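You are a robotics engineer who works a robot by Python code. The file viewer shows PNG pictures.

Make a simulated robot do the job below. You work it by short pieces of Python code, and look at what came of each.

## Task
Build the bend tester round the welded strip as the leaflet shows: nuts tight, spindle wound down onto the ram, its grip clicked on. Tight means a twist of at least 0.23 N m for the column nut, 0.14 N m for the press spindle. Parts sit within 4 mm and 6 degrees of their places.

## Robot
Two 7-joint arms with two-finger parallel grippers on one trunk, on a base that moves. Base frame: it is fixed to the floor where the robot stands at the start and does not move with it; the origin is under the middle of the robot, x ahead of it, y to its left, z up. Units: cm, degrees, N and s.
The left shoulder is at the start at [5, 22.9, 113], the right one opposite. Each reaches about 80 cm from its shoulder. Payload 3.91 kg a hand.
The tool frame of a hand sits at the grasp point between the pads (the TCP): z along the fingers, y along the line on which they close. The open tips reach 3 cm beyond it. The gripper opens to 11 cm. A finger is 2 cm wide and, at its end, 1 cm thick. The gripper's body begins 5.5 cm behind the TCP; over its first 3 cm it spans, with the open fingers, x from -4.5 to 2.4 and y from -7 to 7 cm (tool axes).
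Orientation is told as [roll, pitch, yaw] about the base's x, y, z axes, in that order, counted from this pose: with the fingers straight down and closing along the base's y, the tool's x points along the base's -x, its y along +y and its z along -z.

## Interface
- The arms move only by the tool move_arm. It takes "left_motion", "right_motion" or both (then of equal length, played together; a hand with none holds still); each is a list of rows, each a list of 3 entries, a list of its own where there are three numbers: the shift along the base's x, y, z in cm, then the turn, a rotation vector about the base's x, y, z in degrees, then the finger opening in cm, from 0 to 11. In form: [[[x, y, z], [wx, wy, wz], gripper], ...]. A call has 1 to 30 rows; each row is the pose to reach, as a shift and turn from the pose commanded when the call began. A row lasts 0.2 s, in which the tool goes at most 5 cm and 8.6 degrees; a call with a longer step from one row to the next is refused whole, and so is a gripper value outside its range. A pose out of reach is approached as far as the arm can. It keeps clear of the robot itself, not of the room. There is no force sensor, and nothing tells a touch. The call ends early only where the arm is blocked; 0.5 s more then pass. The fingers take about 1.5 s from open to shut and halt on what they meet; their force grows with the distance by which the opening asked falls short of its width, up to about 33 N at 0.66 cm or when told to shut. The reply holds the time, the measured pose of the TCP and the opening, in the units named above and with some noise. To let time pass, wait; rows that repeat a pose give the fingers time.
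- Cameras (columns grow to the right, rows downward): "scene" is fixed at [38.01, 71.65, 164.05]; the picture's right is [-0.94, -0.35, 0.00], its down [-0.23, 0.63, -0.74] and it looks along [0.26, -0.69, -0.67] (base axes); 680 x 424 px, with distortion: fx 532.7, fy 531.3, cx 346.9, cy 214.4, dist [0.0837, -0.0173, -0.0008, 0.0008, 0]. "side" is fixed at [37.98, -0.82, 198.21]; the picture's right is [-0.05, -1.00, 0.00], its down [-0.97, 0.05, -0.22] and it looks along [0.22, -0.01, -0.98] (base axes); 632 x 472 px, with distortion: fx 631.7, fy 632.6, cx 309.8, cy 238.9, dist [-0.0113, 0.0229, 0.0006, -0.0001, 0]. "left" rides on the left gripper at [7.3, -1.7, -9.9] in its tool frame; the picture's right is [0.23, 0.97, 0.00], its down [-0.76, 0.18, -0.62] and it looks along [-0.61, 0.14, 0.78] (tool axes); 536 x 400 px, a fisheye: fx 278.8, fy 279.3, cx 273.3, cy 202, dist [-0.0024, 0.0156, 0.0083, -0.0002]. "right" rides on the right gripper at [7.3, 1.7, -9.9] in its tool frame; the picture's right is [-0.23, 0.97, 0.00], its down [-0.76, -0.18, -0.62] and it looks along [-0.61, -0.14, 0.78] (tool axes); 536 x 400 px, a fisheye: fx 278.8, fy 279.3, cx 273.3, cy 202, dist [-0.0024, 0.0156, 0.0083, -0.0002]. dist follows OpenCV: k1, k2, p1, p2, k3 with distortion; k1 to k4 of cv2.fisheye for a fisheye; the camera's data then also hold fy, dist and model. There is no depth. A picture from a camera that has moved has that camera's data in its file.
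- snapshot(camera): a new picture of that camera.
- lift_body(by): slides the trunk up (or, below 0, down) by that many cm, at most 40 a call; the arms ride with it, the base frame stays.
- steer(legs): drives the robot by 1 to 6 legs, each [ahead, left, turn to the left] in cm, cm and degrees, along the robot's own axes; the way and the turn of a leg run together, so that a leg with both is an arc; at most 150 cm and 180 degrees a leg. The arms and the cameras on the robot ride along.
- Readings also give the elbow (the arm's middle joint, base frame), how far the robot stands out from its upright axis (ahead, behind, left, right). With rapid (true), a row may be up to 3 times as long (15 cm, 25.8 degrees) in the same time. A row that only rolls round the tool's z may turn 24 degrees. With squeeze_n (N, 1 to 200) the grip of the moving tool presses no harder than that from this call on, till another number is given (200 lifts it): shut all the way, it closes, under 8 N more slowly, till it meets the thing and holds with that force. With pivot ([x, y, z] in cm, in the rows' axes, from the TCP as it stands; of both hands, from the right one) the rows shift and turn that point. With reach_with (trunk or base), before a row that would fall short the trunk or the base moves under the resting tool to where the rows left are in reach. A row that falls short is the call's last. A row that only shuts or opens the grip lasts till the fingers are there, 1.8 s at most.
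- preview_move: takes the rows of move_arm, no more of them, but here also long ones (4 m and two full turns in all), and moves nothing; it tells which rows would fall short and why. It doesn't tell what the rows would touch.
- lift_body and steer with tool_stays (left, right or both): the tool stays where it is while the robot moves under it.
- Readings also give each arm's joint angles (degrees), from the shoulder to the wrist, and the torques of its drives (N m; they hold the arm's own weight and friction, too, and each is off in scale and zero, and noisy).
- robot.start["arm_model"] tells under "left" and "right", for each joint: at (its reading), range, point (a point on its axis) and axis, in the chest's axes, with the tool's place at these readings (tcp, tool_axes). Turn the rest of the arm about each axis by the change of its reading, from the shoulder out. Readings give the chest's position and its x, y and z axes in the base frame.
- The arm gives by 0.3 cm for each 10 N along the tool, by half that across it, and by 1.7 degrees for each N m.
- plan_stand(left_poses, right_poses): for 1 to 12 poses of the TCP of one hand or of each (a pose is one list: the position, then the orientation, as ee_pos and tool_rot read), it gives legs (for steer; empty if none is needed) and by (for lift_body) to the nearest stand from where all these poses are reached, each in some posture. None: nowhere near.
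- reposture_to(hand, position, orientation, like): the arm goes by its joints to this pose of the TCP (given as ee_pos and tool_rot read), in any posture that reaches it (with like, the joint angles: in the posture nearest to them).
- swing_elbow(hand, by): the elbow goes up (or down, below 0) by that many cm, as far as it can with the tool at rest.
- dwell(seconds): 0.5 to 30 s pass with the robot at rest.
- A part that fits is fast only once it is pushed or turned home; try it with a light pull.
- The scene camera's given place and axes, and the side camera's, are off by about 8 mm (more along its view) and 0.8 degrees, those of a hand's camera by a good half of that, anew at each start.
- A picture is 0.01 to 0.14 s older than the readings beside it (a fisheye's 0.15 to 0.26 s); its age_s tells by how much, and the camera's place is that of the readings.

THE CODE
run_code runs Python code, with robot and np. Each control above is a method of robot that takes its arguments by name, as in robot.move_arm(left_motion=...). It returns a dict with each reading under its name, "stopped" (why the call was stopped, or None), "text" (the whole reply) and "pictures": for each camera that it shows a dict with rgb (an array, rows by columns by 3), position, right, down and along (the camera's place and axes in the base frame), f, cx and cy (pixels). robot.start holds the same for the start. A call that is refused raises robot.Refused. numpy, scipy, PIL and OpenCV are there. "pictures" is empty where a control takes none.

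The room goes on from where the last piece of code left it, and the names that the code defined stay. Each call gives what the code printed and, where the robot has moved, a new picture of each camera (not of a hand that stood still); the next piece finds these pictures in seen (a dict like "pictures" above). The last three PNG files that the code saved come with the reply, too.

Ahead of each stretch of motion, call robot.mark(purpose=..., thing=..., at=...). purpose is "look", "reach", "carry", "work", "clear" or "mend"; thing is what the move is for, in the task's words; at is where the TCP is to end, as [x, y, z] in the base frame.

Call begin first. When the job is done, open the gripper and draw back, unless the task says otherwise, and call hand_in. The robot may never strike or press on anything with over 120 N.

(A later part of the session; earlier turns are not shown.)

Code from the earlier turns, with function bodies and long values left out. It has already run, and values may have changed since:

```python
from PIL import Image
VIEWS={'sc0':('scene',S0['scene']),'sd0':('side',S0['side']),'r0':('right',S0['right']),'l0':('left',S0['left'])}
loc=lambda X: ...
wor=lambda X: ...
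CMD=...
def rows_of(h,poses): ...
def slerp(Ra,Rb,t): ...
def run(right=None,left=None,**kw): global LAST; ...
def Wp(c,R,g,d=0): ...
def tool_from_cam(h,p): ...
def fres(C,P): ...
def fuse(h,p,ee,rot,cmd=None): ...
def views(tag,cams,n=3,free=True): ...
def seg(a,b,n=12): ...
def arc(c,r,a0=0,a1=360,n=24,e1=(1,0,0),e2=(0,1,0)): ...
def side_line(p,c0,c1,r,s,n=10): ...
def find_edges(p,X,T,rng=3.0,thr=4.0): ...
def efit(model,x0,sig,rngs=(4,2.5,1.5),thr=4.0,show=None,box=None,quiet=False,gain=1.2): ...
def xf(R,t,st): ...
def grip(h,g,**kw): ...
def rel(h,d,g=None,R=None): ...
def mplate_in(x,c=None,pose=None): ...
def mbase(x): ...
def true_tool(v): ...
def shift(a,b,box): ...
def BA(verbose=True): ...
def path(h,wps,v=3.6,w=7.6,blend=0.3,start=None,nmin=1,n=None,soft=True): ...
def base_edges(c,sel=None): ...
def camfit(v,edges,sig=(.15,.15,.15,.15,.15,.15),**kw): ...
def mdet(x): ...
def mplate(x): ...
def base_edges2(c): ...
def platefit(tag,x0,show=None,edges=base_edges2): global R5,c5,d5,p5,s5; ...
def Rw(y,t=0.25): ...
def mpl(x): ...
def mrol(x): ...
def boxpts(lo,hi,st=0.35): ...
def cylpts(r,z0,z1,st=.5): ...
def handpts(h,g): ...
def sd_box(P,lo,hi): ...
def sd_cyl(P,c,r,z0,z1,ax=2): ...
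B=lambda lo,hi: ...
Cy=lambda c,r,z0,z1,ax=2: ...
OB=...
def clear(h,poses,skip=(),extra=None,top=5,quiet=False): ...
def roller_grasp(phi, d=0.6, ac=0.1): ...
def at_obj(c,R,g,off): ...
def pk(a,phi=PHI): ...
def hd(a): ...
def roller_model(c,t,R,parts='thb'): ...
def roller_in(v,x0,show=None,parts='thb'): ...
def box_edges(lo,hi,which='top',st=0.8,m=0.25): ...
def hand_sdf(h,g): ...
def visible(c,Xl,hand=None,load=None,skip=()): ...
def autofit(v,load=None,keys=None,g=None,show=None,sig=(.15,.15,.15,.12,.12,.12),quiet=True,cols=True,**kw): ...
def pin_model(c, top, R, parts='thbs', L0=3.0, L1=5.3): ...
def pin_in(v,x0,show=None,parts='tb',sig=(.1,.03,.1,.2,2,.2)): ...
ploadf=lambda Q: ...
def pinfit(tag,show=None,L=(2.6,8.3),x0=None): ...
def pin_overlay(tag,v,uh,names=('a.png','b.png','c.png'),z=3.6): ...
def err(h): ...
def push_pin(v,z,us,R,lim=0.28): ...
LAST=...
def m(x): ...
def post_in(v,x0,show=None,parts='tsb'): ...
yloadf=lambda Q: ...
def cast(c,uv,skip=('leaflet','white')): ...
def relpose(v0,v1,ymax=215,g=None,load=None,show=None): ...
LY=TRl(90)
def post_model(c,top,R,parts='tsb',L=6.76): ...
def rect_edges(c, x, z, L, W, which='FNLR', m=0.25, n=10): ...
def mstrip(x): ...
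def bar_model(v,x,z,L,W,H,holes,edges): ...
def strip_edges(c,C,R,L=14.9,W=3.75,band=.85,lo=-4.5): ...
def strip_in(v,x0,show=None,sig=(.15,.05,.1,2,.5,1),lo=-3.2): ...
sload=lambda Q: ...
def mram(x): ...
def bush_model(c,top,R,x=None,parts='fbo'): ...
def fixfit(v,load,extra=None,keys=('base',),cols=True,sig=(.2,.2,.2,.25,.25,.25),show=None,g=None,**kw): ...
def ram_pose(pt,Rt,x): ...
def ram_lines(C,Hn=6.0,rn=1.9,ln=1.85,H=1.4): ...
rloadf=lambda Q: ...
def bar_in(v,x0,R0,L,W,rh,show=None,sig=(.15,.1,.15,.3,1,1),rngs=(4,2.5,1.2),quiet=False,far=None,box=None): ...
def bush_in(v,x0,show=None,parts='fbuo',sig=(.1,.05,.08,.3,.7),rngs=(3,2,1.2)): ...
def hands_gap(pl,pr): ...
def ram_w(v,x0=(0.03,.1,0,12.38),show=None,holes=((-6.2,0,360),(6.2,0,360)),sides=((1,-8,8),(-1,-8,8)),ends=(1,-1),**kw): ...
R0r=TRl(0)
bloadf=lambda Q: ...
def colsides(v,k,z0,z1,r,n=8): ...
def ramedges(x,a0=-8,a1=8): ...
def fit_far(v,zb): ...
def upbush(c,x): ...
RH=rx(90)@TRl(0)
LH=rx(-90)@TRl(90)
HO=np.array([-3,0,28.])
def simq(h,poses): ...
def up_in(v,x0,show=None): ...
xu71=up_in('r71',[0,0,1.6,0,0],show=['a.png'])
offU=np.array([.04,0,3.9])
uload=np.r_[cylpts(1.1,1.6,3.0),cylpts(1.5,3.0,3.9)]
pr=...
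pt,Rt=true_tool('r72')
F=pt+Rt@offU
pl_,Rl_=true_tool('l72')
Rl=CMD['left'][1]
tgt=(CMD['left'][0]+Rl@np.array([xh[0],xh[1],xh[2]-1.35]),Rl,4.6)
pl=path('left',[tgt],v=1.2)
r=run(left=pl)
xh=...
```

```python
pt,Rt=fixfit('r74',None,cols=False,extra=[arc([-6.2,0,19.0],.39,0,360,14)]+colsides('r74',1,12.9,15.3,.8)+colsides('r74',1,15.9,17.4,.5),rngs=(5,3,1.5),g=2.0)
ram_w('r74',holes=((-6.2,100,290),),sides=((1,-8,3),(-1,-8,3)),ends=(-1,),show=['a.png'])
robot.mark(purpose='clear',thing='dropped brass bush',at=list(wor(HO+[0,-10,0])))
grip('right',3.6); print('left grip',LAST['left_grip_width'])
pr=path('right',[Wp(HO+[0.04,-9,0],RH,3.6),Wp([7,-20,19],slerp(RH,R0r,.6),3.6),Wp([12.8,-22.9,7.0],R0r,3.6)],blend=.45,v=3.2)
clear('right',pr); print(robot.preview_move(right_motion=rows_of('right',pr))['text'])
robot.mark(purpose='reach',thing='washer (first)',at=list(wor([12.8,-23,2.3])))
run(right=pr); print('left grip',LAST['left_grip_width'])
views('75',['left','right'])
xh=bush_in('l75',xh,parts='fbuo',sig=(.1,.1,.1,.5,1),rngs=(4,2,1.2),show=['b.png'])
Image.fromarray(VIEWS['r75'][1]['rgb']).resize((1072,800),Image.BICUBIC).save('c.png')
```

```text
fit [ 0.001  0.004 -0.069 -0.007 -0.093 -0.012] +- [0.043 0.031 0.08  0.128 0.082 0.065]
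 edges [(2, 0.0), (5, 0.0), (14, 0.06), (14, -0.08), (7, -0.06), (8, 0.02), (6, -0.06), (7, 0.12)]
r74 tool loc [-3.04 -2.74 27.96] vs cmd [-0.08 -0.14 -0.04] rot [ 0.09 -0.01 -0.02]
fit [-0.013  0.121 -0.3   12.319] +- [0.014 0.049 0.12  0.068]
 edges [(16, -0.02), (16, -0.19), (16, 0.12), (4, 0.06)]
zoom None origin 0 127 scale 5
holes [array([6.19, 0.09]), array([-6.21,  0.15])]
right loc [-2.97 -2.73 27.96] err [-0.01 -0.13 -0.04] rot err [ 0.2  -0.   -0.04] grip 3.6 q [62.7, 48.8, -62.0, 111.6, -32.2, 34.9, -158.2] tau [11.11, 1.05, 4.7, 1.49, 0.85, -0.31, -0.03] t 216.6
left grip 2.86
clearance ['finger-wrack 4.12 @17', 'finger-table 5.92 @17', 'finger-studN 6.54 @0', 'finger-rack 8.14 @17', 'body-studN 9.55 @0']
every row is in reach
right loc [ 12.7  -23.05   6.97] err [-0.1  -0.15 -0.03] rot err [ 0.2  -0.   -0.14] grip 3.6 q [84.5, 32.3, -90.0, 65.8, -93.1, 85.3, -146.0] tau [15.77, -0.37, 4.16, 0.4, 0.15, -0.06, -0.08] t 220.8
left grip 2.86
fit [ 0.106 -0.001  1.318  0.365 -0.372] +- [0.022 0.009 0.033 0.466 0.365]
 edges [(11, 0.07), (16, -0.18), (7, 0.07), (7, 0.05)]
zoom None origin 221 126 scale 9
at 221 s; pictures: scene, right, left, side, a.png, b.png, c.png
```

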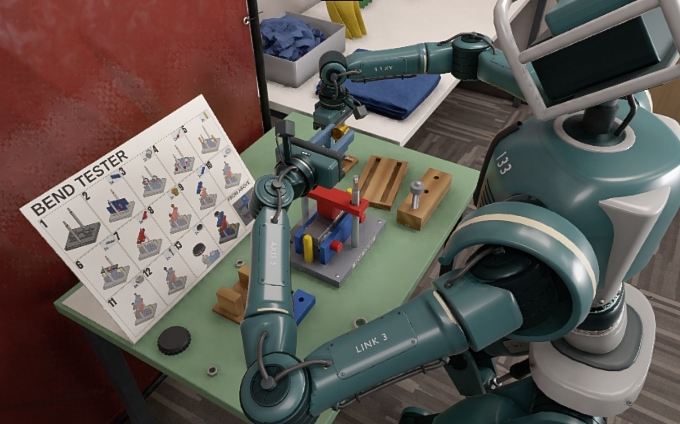

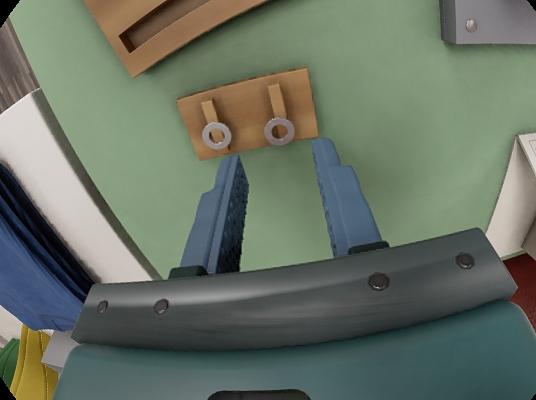

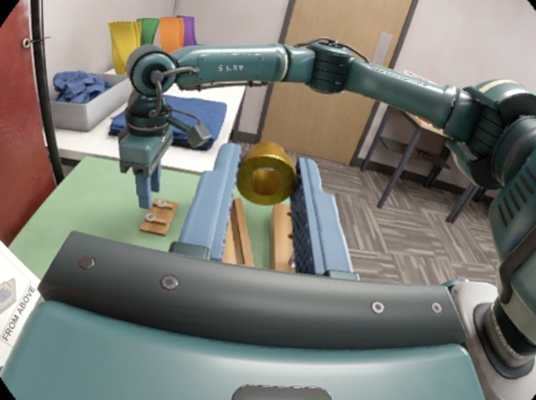

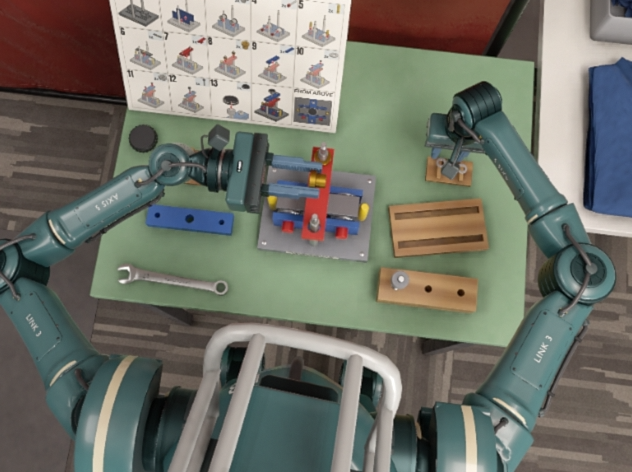

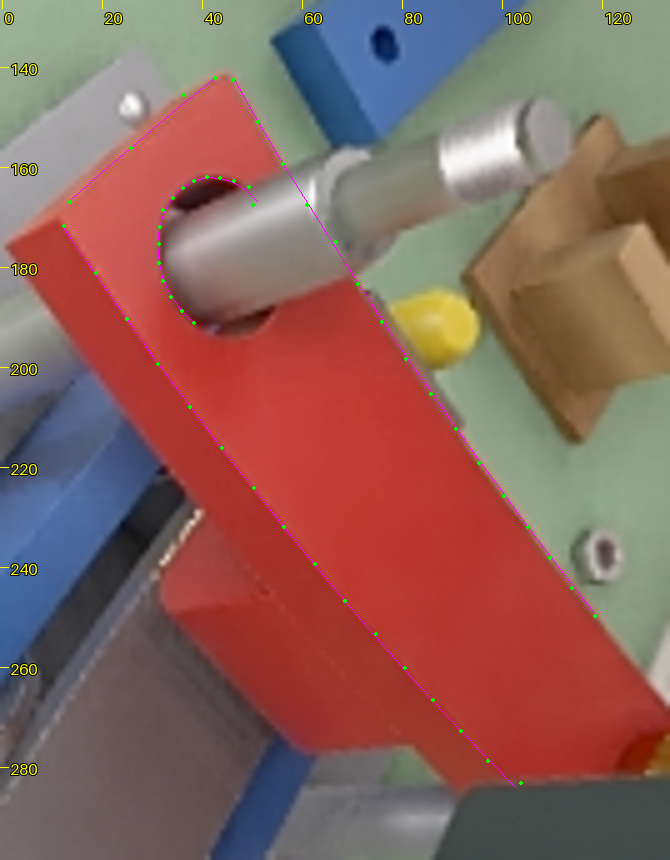

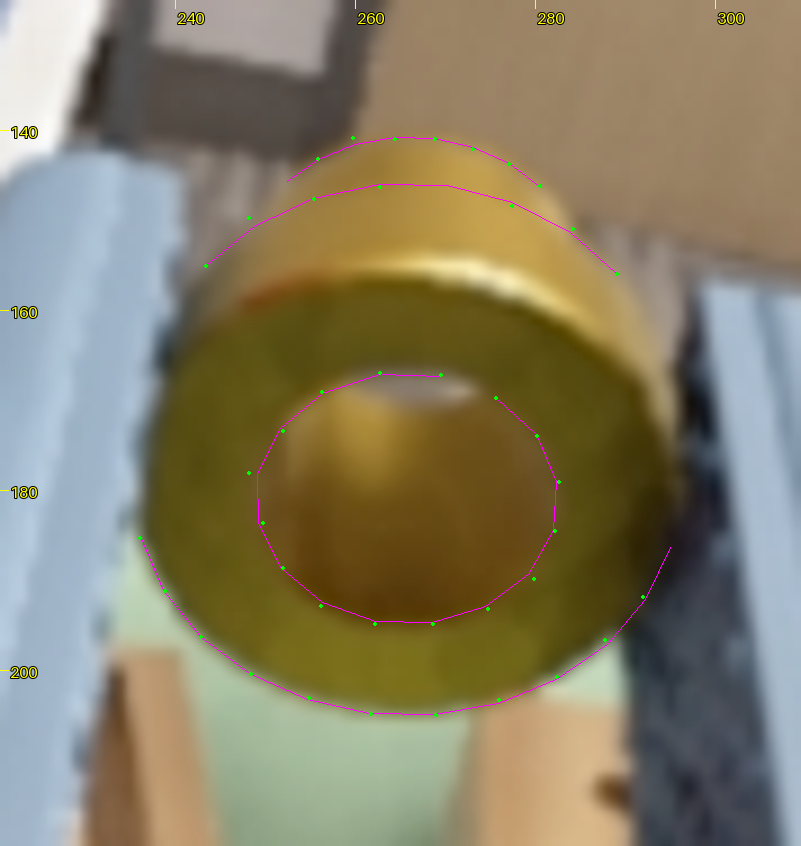

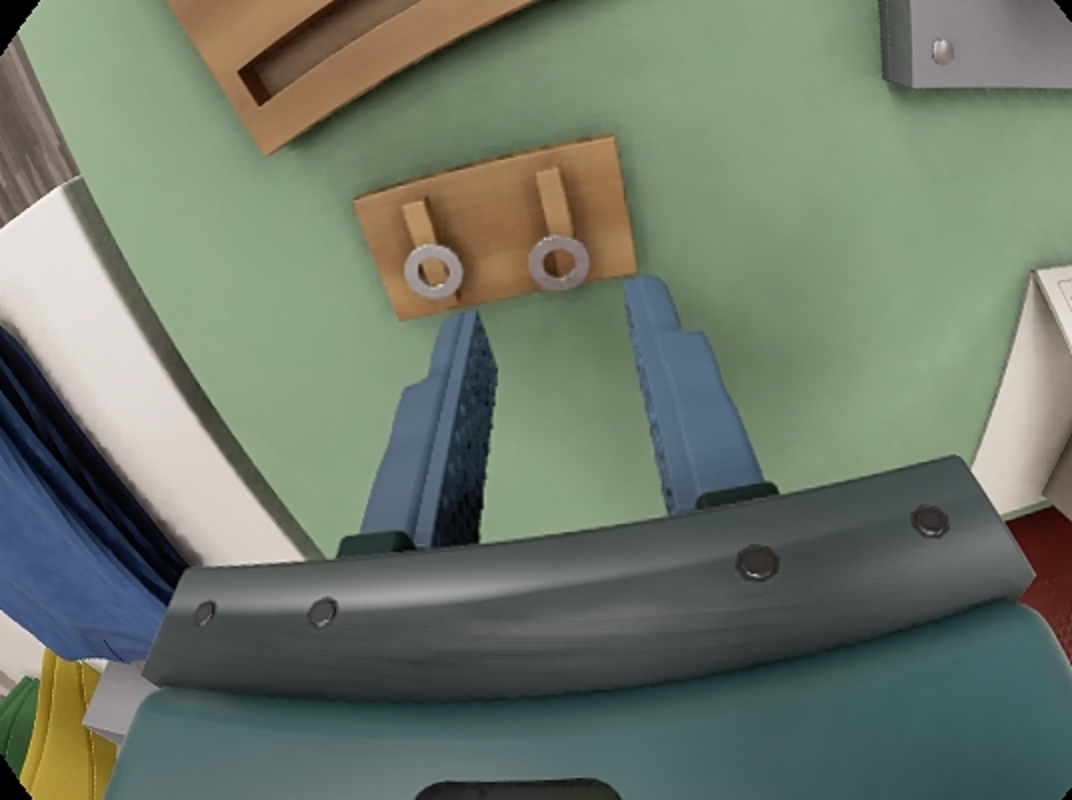

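```python
offB=np.array([.11,0,1.31]); bload=np.r_[cylpts(1.5,0,.9),cylpts(1.1,.9,2.3)]+offB
pl=path('left',[at_obj([-6.0,.3,24.5],slerp(LH,LY,.85),0,offB),at_obj([-6.28,.1,22.4],LY,0,offB)],blend=.5,v=2.0,w=7)
clear('left',pl,extra=bload); print(robot.preview_move(left_motion=rows_of('left',pl))['text'])
robot.mark(purpose='carry',thing='brass bush (near column)',at=list(wor([-6.2,0,15.3])))
run(left=pl)
views('76',['left','scene','side'])
xb76=bush_in('l76',xh,parts='fbu')
pt,Rt=fixfit('l76',bloadf,cols=False,extra=colsides('l76',1,12.9,15.3,.8)+colsides('l76',1,16.0,17.6,.5)+[arc([6.21,-.01,19.0],.39,0,360,14)],show=['a.png'],rngs=(5,3,1.5))
print('bush top',loc(pt+Rt@offB),'bottom',loc(pt+Rt@(offB+[0,0,2.3])))
ram_w('l76',holes=((-6.2,170,370),),sides=((1,-2,5),(-1,-8,5)),ends=(-1,),show=['b.png'])
Image.fromarray(VIEWS['l76'][1]['rgb']).resize((1072,800),Image.BICUBIC).save('c.png')
```

```text
clearance ['load-studN 1.57 @16', 'finger-studN 1.83 @16', 'load-colN 4.90 @16', 'finger-colN 5.23 @16', 'load-ram 8.12 @16']
every row is in reach
left loc [-6.06  0.12 23.65] err [ 0.22 -0.09 -0.06] rot err [ 0.2  -0.3   0.16] grip 2.86 q [117.0, 15.8, -99.4, 99.2, -64.9, 84.8, -10.0] tau [11.09, 0.86, 5.66, -1.98, 0.05, -0.19, 0.02] t 224.3
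fit [ 0.071 -0.01   1.358  0.275 -0.175] +- [0.026 0.008 0.038 0.302 0.549]
 edges [(12, -0.01), (16, 0.1), (5, -0.04)]
fit [ 0.039 -0.16  -0.227 -0.107  0.246  0.035] +- [0.028 0.048 0.041 0.092 0.093 0.073]
 edges [(6, -0.05), (13, -0.07), (13, 0.04), (8, 0.03), (8, 0.05), (8, -0.53), (8, 0.21), (12, -0.59)]
zoom None origin 60 0 scale 4
l76 tool loc [-6.15 -0.15 23.77] vs cmd [ 0.13 -0.36  0.06] rot [ 0.21 -0.07  0.24]
bush top [-6.15 -0.26 22.46] bottom [-6.15 -0.25 20.16]
fit [-0.001 -0.031 -0.009 12.382] +- [0.01  0.012 0.087 0.028]
 edges [(15, -0.07), (16, 0.04), (16, -0.01), (6, -0.13)]
zoom None origin 121 53 scale 5
holes [array([ 6.2 , -0.03]), array([-6.2 , -0.03])]
at 224 s; pictures: scene, left, side, a.png, b.png, c.png
```

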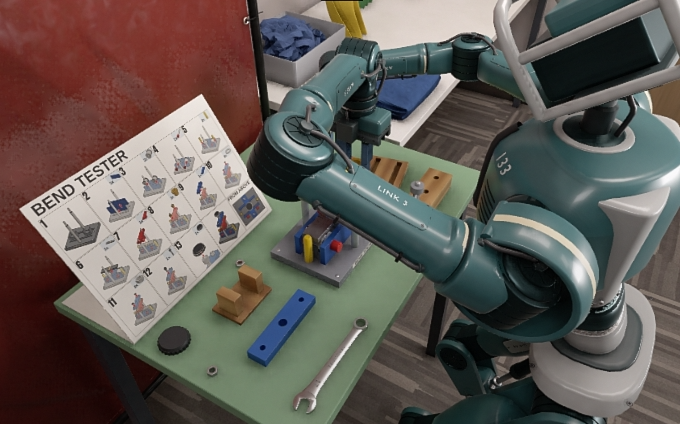

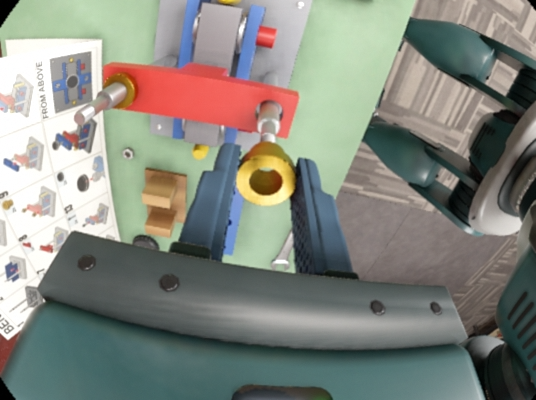

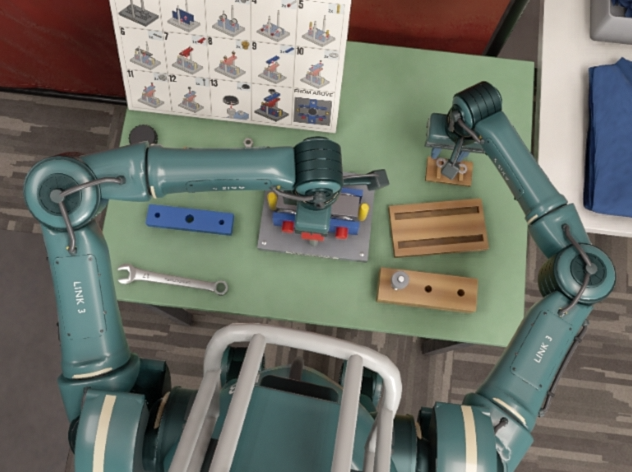

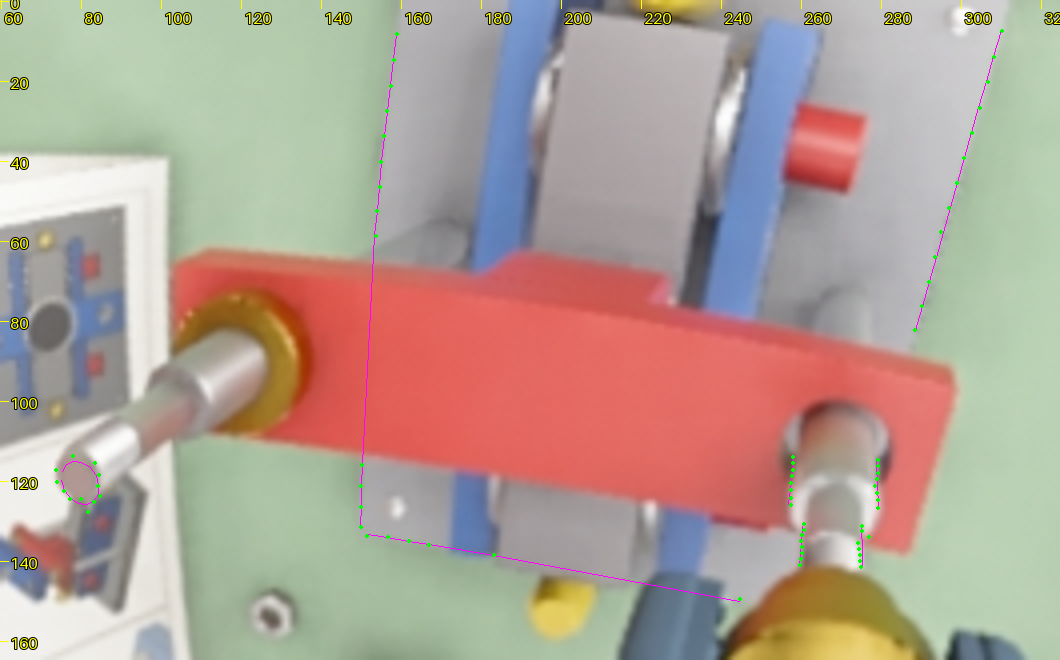

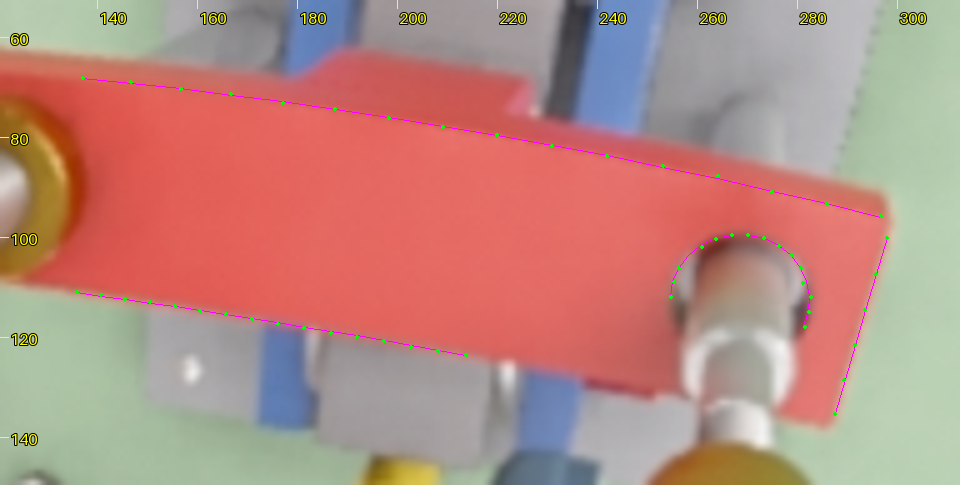

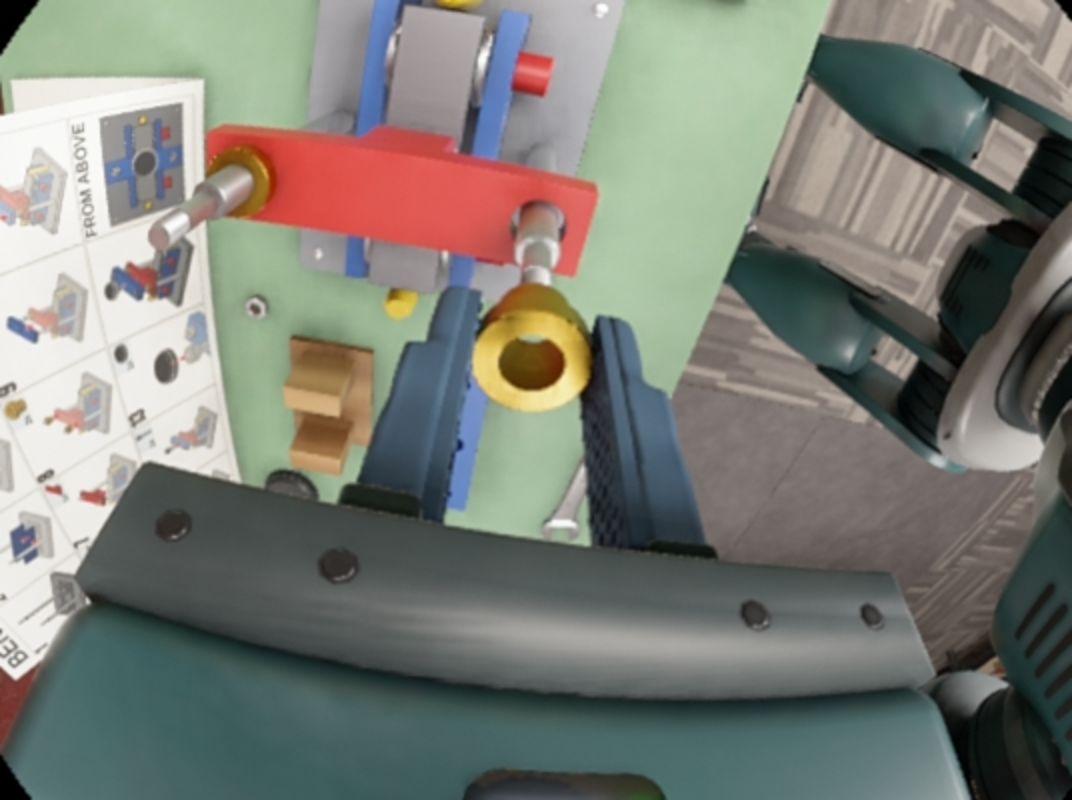

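```python
cB=loc(CMD['left'][0]); print(cB)
run(left=path('left',[Wp([cB[0]-.05,cB[1]+.1,22.6],LY,0),Wp([cB[0]-.05,cB[1]+.1,19.8],LY,0)],v=1.3))
views('77',['left'],free=False)
xb77=bush_in('l77',xb76,parts='fbu'); offB=(xh[:3]+xb76[:3]+xb77[:3])/3
pt,Rt=fixfit('l77',bloadf,cols=False,extra=[arc([-6.2,-.01,19.0],.39,0,360,14),arc([6.21,-.01,19.0],.39,0,360,14)]+colsides('l77',0,13.6,15.3,.8)+colsides('l77',1,12.9,15,.8),show=['a.png'],rngs=(5,3,1.5))
print('bush top',loc(pt+Rt@offB),'bottom',loc(pt+Rt@(offB+[0,0,2.3])))
ram_w('l77',holes=((-6.2,170,370),),sides=((1,-2,5),(-1,-8,5)),ends=(-1,))
```

```text
[-6.28  0.21 23.71]
left loc [-6.25  0.32 19.71] err [ 0.08  0.01 -0.09] rot err [ 0.1  -0.3   0.16] grip 2.86 q [113.6, 16.0, -102.0, 101.8, -69.0, 80.9, -8.3] tau [10.84, 0.1, 5.62, -1.66, 0.04, -0.16, 0.01] t 225.8
fit [ 0.072 -0.01   1.351  0.22  -0.337] +- [0.022 0.007 0.034 0.292 0.534]
 edges [(12, -0.02), (16, 0.07), (8, -0.07)]
fit [ 0.072 -0.091 -0.178 -0.033  0.073  0.057] +- [0.024 0.02  0.021 0.069 0.084 0.048]
 edges [(4, 0.05), (13, -0.2), (11, 0.21), (14, -0.32), (10, -0.02), (8, 0.05), (8, -0.08), (8, 0.0), (7, 0.19)]
zoom None origin 20 0 scale 3
l77 tool loc [-6.27  0.14 19.82] vs cmd [ 0.06 -0.17  0.02] rot [ 0.12 -0.26  0.17]
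bush top [-6.25  0.06 18.48] bottom [-6.24  0.07 16.18]
fit [-0.004  0.085 -0.109 12.35 ] +- [0.01  0.018 0.082 0.04 ]
 edges [(16, -0.06), (16, -0.12), (16, 0.1), (6, -0.12)]
holes [array([6.2 , 0.07]), array([-6.2,  0.1])]
at 226 s; pictures: scene, left, side, a.png
```

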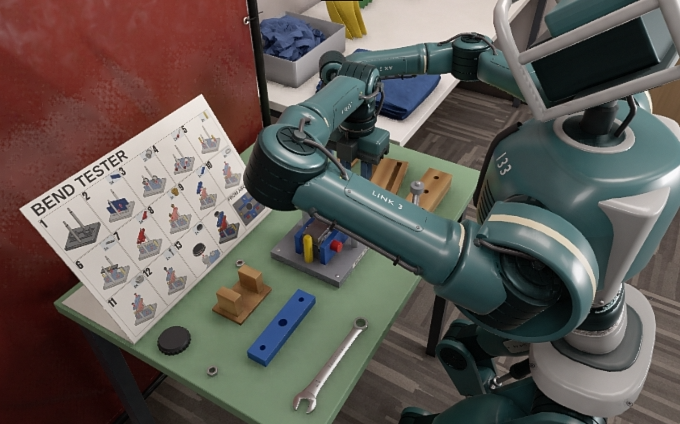

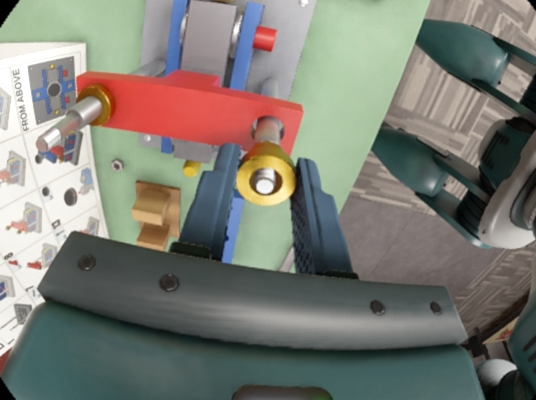

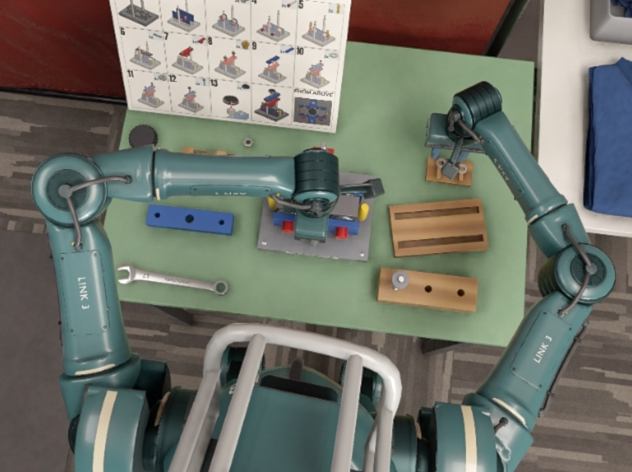

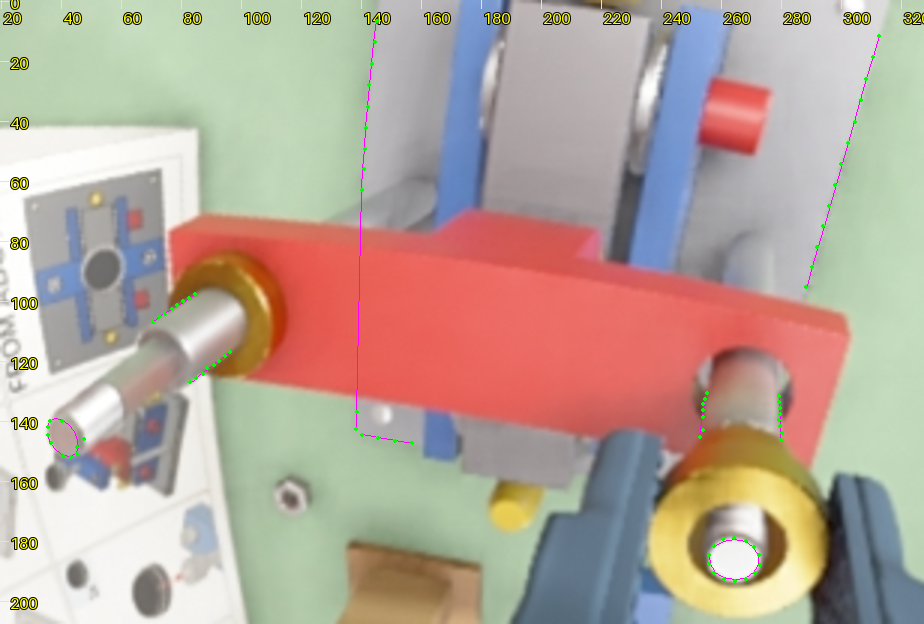

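```python
u0,v0=cB[0]-.01,cB[1]+.05
for z,vv,dv in((18.6,.7,0),(16.4,1.0,.04),(15.45,.5,.04)):
    run(left=path('left',[Wp([u0,v0+dv,z],LY,0)],v=vv))
    e=err('left'); print(z,e)
    if e[2]>0.22: break
views('78',['left','side'],free=False)
xb78=bush_in('l78',xb77,parts='fu')
pt,Rt=fixfit('l78',bloadf,cols=False,extra=[arc([-6.2,-.01,19.0],.39,0,360,14)]+colsides('l78',0,13.6,15.3,.8)+colsides('l78',0,15.9,17.4,.5),rngs=(5,3,1.5))
print('bush top',loc(pt+Rt@offB),'bottom',loc(pt+Rt@(offB+[0,0,2.3])))
ram_w('l78',holes=(),sides=((1,-2,4),(-1,-8,4)),ends=(),show=['a.png'])
Image.fromarray(VIEWS['l78'][1]['rgb']).resize((1072,800),Image.BICUBIC).save('b.png')
```

```text
left loc [-6.3   0.35 19.39] err [-0.01  0.09  0.79] rot err [ 0.   -0.6   0.26] grip 2.85 q [113.1, 16.0, -102.3, 102.0, -69.8, 80.4, -8.0] tau [4.84, -1.44, 1.62, -0.24, -0.21, -1.26, -0.05] t 227.1
18.6 [-0.01  0.09  0.79]
fit [0.034 0.001 1.383 0.233 0.194] +- [0.025 0.01  0.041 0.297 0.85 ]
 edges [(12, 0.02), (8, 0.07)]
fit [ 0.022 -0.137 -0.022  0.109  0.138 -0.111] +- [0.027 0.02  0.038 0.073 0.109 0.067]
 edges [(4, 0.04), (13, -0.11), (11, 0.14), (14, -0.28), (7, 0.08), (8, -0.18), (5, -0.42), (8, 0.18)]
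l78 tool loc [-6.29  0.18 19.36] vs cmd [-0.   -0.08  0.76] rot [-0.11 -0.61  0.42]
bush top [-6.27  0.09 18.02] bottom [-6.25  0.09 15.72]
fit [ 0.03   0.083  0.065 12.351] +- [0.2   0.019 0.107 0.041]
 edges [(16, -0.16), (16, 0.12)]
zoom None origin 108 66 scale 5
holes [array([6.23, 0.09]), array([-6.17,  0.08])]
at 227 s; pictures: scene, left, side, a.png, b.png
```

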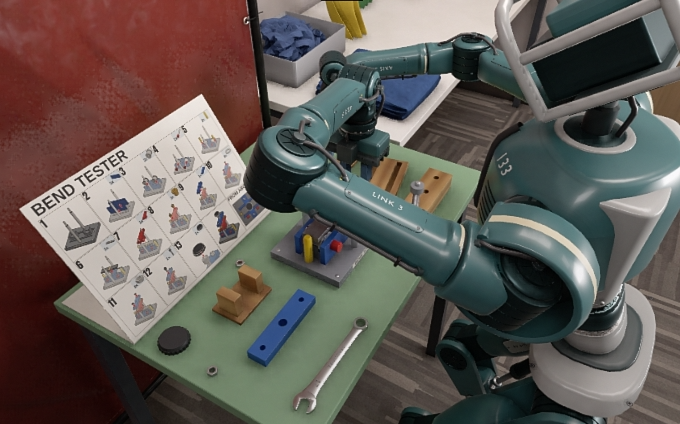

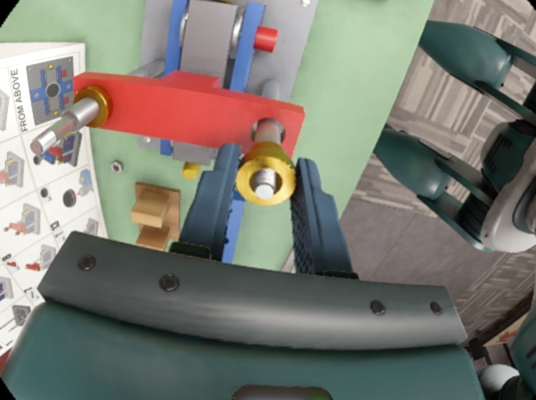

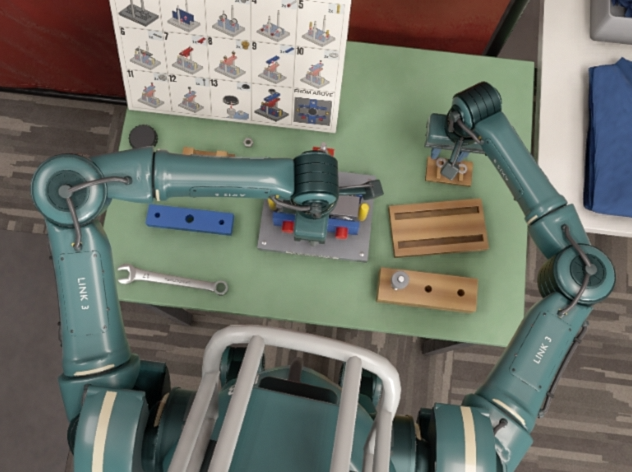

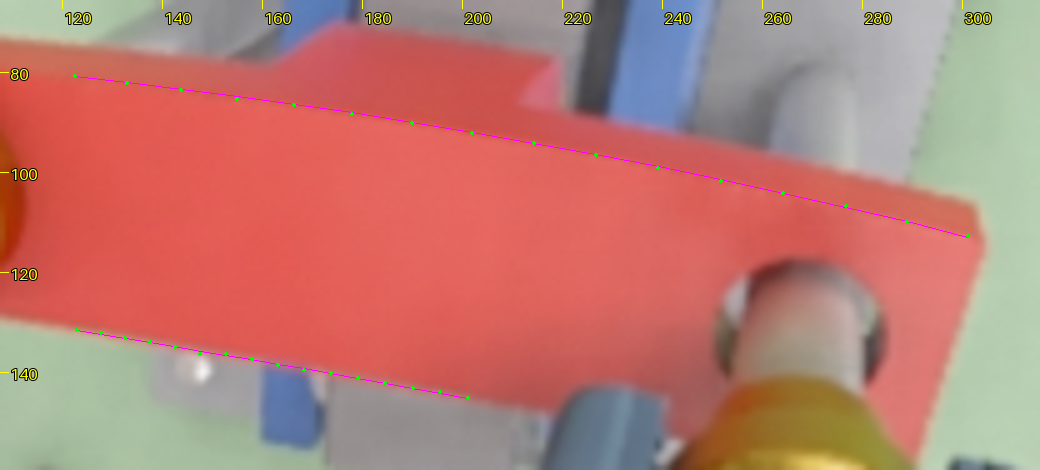

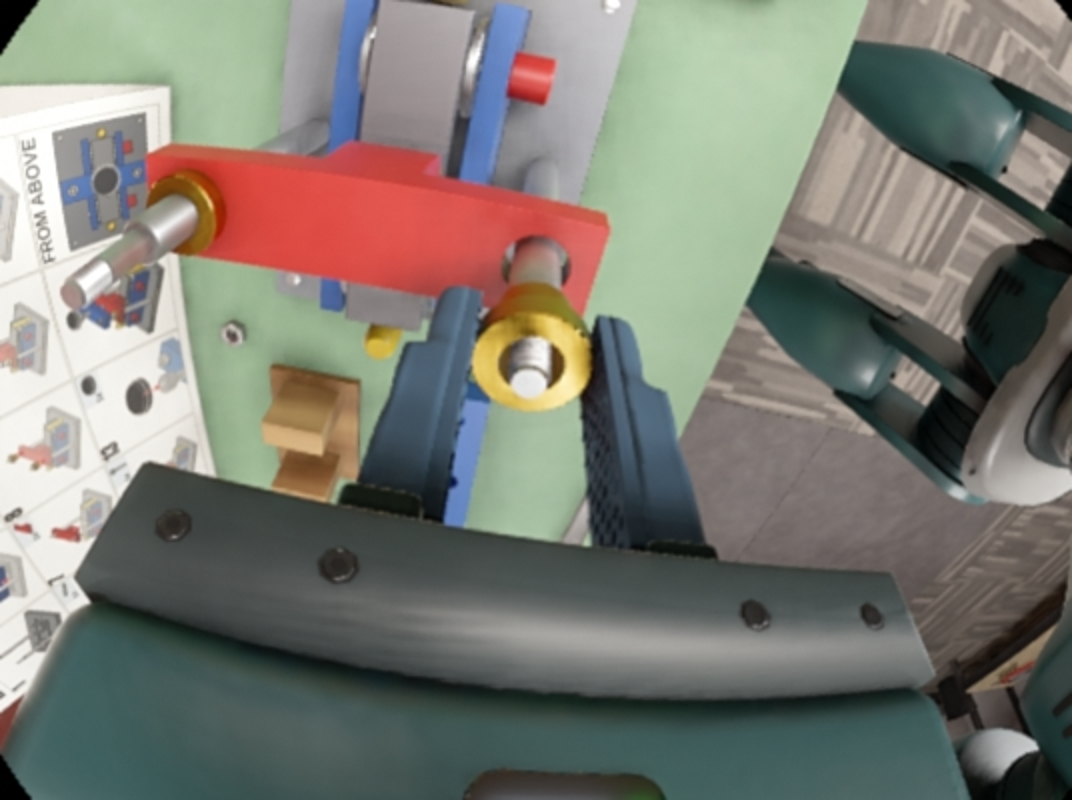

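```python
u0,v0=u0+.04,v0-.11
run(left=path('left',[Wp([u0,v0,19.6],LY,0)],n=4))
views('79',['left'],free=False)
pt,Rt=fixfit('l79',bloadf,cols=False,extra=[arc([-6.2,-.01,19.0],.39,0,360,14)]+colsides('l79',0,13.6,15.3,.8)+colsides('l79',0,15.9,17.4,.5),rngs=(5,3,1.5),quiet=True)
b=loc(pt+Rt@(offB+[0,0,2.3])); print('bottom',b)
```

```text
left loc [-6.16  0.03 19.64] err [ 0.09 -0.12  0.04] rot err [ 0.2  -0.3   0.16] grip 2.85 q [113.3, 15.7, -102.0, 101.4, -69.2, 80.9, -8.3] tau [11.59, 0.03, 5.84, -1.95, 0.15, 0.0, -0.02] t 228.2
l79 tool loc [-6.17 -0.07 19.54] vs cmd [ 0.08 -0.22 -0.06] rot [ 0.04 -0.17  0.39]
bottom [-6.15 -0.15 15.9 ]
at 228 s; pictures: scene, side
```

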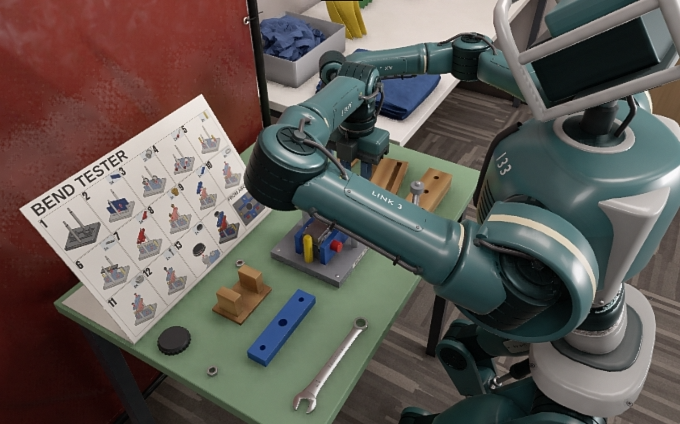

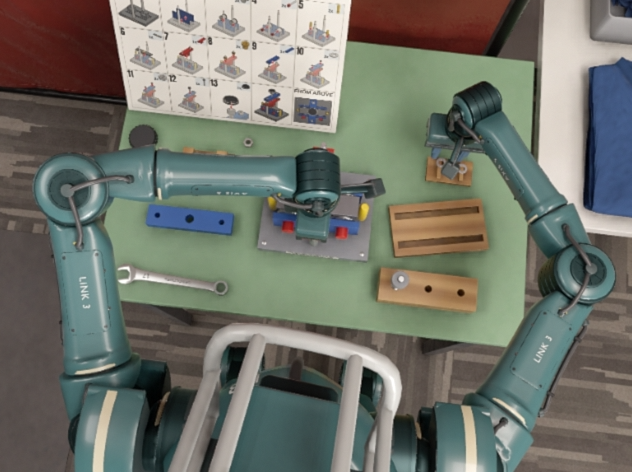

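```python
for z,vv,dv in((18.8,.45,0.01),(16.4,1.0,.1),(15.45,.5,.1)):
    run(left=path('left',[Wp([u0,v0+dv,z],LY,0)],v=vv))
    e=err('left'); print(z,e)
    if e[2]>0.22: break
views('80',['left','side'],free=False)
xb80=bush_in('l80',xb77,parts='fu')
pt,Rt=fixfit('l80',bloadf,cols=False,extra=[arc([-6.2,-.01,19.0],.39,0,360,14)]+colsides('l80',0,13.6,15.3,.8)+colsides('l80',0,15.9,17.4,.5),rngs=(5,3,1.5),quiet=True)
print('bush top',loc(pt+Rt@offB),'bottom',loc(pt+Rt@(offB+[0,0,2.3])))
ram_w('l80',holes=(),sides=((1,-2,2),(-1,-8,2)),ends=())
Image.fromarray(VIEWS['l80'][1]['rgb']).resize((1072,800),Image.BICUBIC).save('b.png')
```

```text
left loc [-6.08 -0.09 19.42] err [ 0.17 -0.25  0.62] rot err [ 0.   -0.5   0.16] grip 2.85 q [113.9, 15.5, -103.0, 101.5, -68.9, 79.8, -8.4] tau [6.85, -0.62, 2.23, -0.3, 0.2, -0.03, -0.04] t 229.4
18.8 [ 0.17 -0.25  0.62]
fit [ 0.034 -0.005  1.355  0.238  0.096] +- [0.024 0.01  0.039 0.297 0.773]
 edges [(12, 0.01), (8, 0.07)]
l80 tool loc [-6.17 -0.12 19.39] vs cmd [ 0.08 -0.28  0.59] rot [-0.   -0.46  0.38]
bush top [-6.15 -0.21 18.05] bottom [-6.13 -0.21 15.75]
fit [ 0.03   0.085  0.158 12.36 ] +- [0.2   0.017 0.116 0.033]
 edges [(16, -0.16), (16, 0.07)]
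holes [array([6.23, 0.1 ]), array([-6.17,  0.07])]
at 229 s; pictures: scene, side, b.png
```

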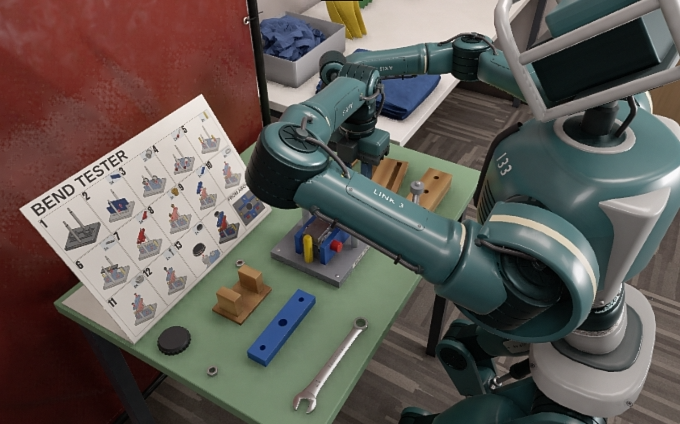

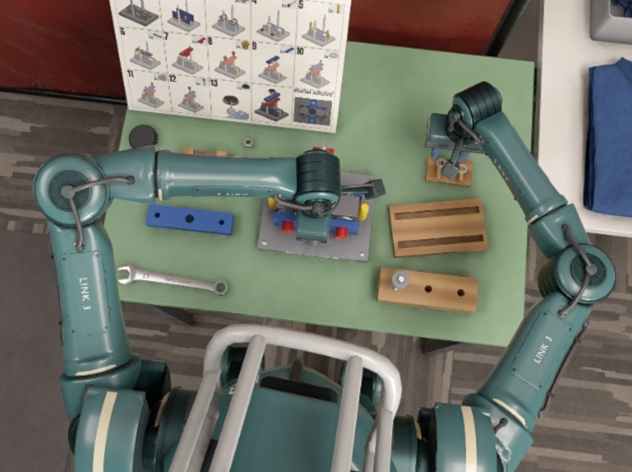

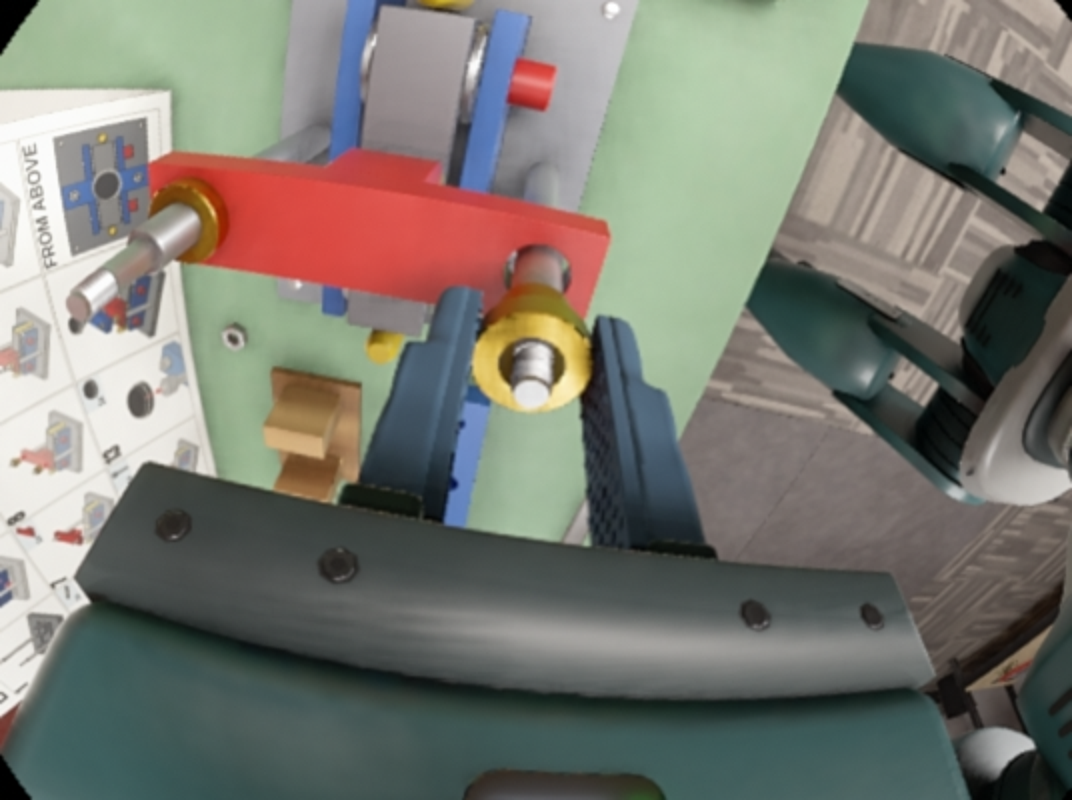

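```python
rows=[Wp([u0,v0+.01,19.15],LY,0),Wp([u0,v0+.03,19.25],LY,0)]+[Wp([u0-.08*t,v0+.03+.2*t,19.25-.05*t],LY,0) for t in(.25,.5,.75,1,1)]
run(left=rows)
views('81',['left'],free=False)
pt,Rt=fixfit('l81',bloadf,cols=False,extra=[arc([-6.2,-.01,19.0],.39,0,360,14)]+colsides('l81',0,13.6,15.3,.8)+colsides('l81',0,15.9,17.4,.5),rngs=(5,3,1.5),quiet=True)
b=loc(pt+Rt@(offB+[0,0,2.3])); print('bottom',b)
```

```text
left loc [-6.33  0.18 19.17] err [ 0.   -0.2  -0.03] rot err [-0.1  -0.3   0.16] grip 2.85 q [113.7, 16.0, -103.1, 102.0, -69.0, 79.6, -8.5] tau [10.69, 1.6, 5.03, -1.86, 0.06, 0.62, -0.04] t 230.9
l81 tool loc [-6.25  0.05 19.19] vs cmd [ 0.08 -0.33 -0.01] rot [-0.14 -0.3   0.32]
bottom [-6.22 -0.04 15.55]
at 231 s; pictures: scene, side
```

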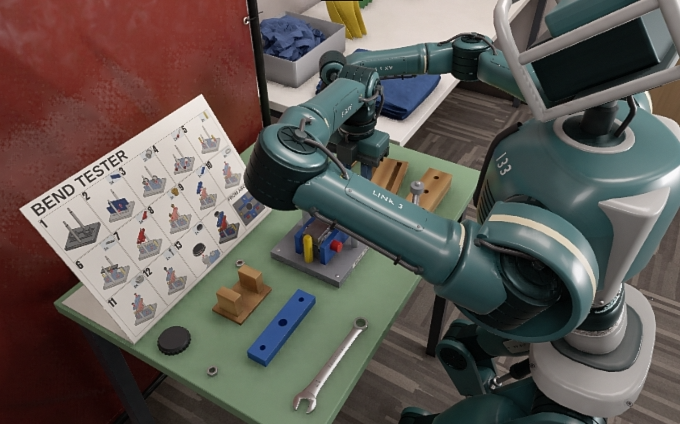

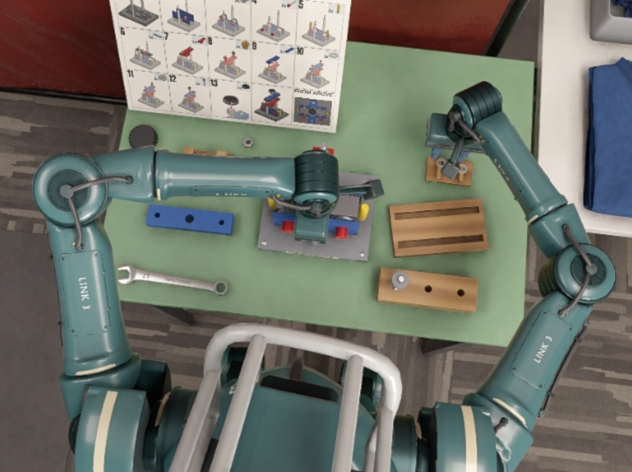

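```python
u0,v0=-6.3,.29
for z,vv in((16.4,.9),(15.45,.5)):
    run(left=path('left',[Wp([u0,v0,z],LY,0)],v=vv))
    e=err('left'); print(z,e)
    if e[2]>0.25: break
views('82',['left','side'],free=False)
xb82=bush_in('l82',xb77,parts='fu')
pt,Rt=fixfit('l82',bloadf,cols=False,extra=[arc([-6.2,-.01,19.0],.39,0,360,14)]+colsides('l82',0,13.6,15.3,.8)+colsides('l82',0,15.9,17.4,.5),rngs=(5,3,1.5),quiet=True)
print('bush top',loc(pt+Rt@offB),'bottom',loc(pt+Rt@(offB+[0,0,2.3])))
ram_w('l82',holes=(),sides=((1,-2,2),(-1,-8,2)),ends=(),show=['a.png'])
Image.fromarray(VIEWS['l82'][1]['rgb']).resize((1072,800),Image.BICUBIC).save('b.png')
```

```text
left loc [-6.23  0.12 16.47] err [ 0.07 -0.17  0.07] rot err [ 0.   -0.4   0.16] grip 2.85 q [111.2, 15.4, -105.1, 102.9, -72.1, 77.0, -7.2] tau [10.35, 0.38, 4.81, -1.01, 0.21, 0.4, -0.01] t 232.4
16.4 [ 0.07 -0.17  0.07]
left loc [-6.22  0.19 15.99] err [ 0.08 -0.1   0.54] rot err [-0.2  -0.4   0.16] grip 2.86 q [110.8, 15.4, -105.3, 103.0, -72.6, 76.6, -7.1] tau [6.28, -1.16, 1.42, 0.07, 0.19, 0.07, 0.01] t 233.7
15.45 [ 0.08 -0.1   0.54]
fit [ 0.065 -0.013  1.307  0.205 -0.144] +- [0.025 0.011 0.042 0.298 0.687]
 edges [(9, -0.04), (8, 0.04)]
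l82 tool loc [-6.24  0.   16.09] vs cmd [ 0.06 -0.29  0.64] rot [ 0.02 -0.44  0.34]
bush top [-6.22 -0.08 14.75] bottom [-6.2  -0.08 12.45]
fit [ 0.031  0.008  0.511 12.411] +- [0.2   0.02  0.114 0.035]
 edges [(16, 0.12), (15, -0.06)]
zoom None origin 111 88 scale 5
holes [array([6.23, 0.06]), array([-6.17, -0.05])]
at 234 s; pictures: scene, left, side, a.png, b.png
```

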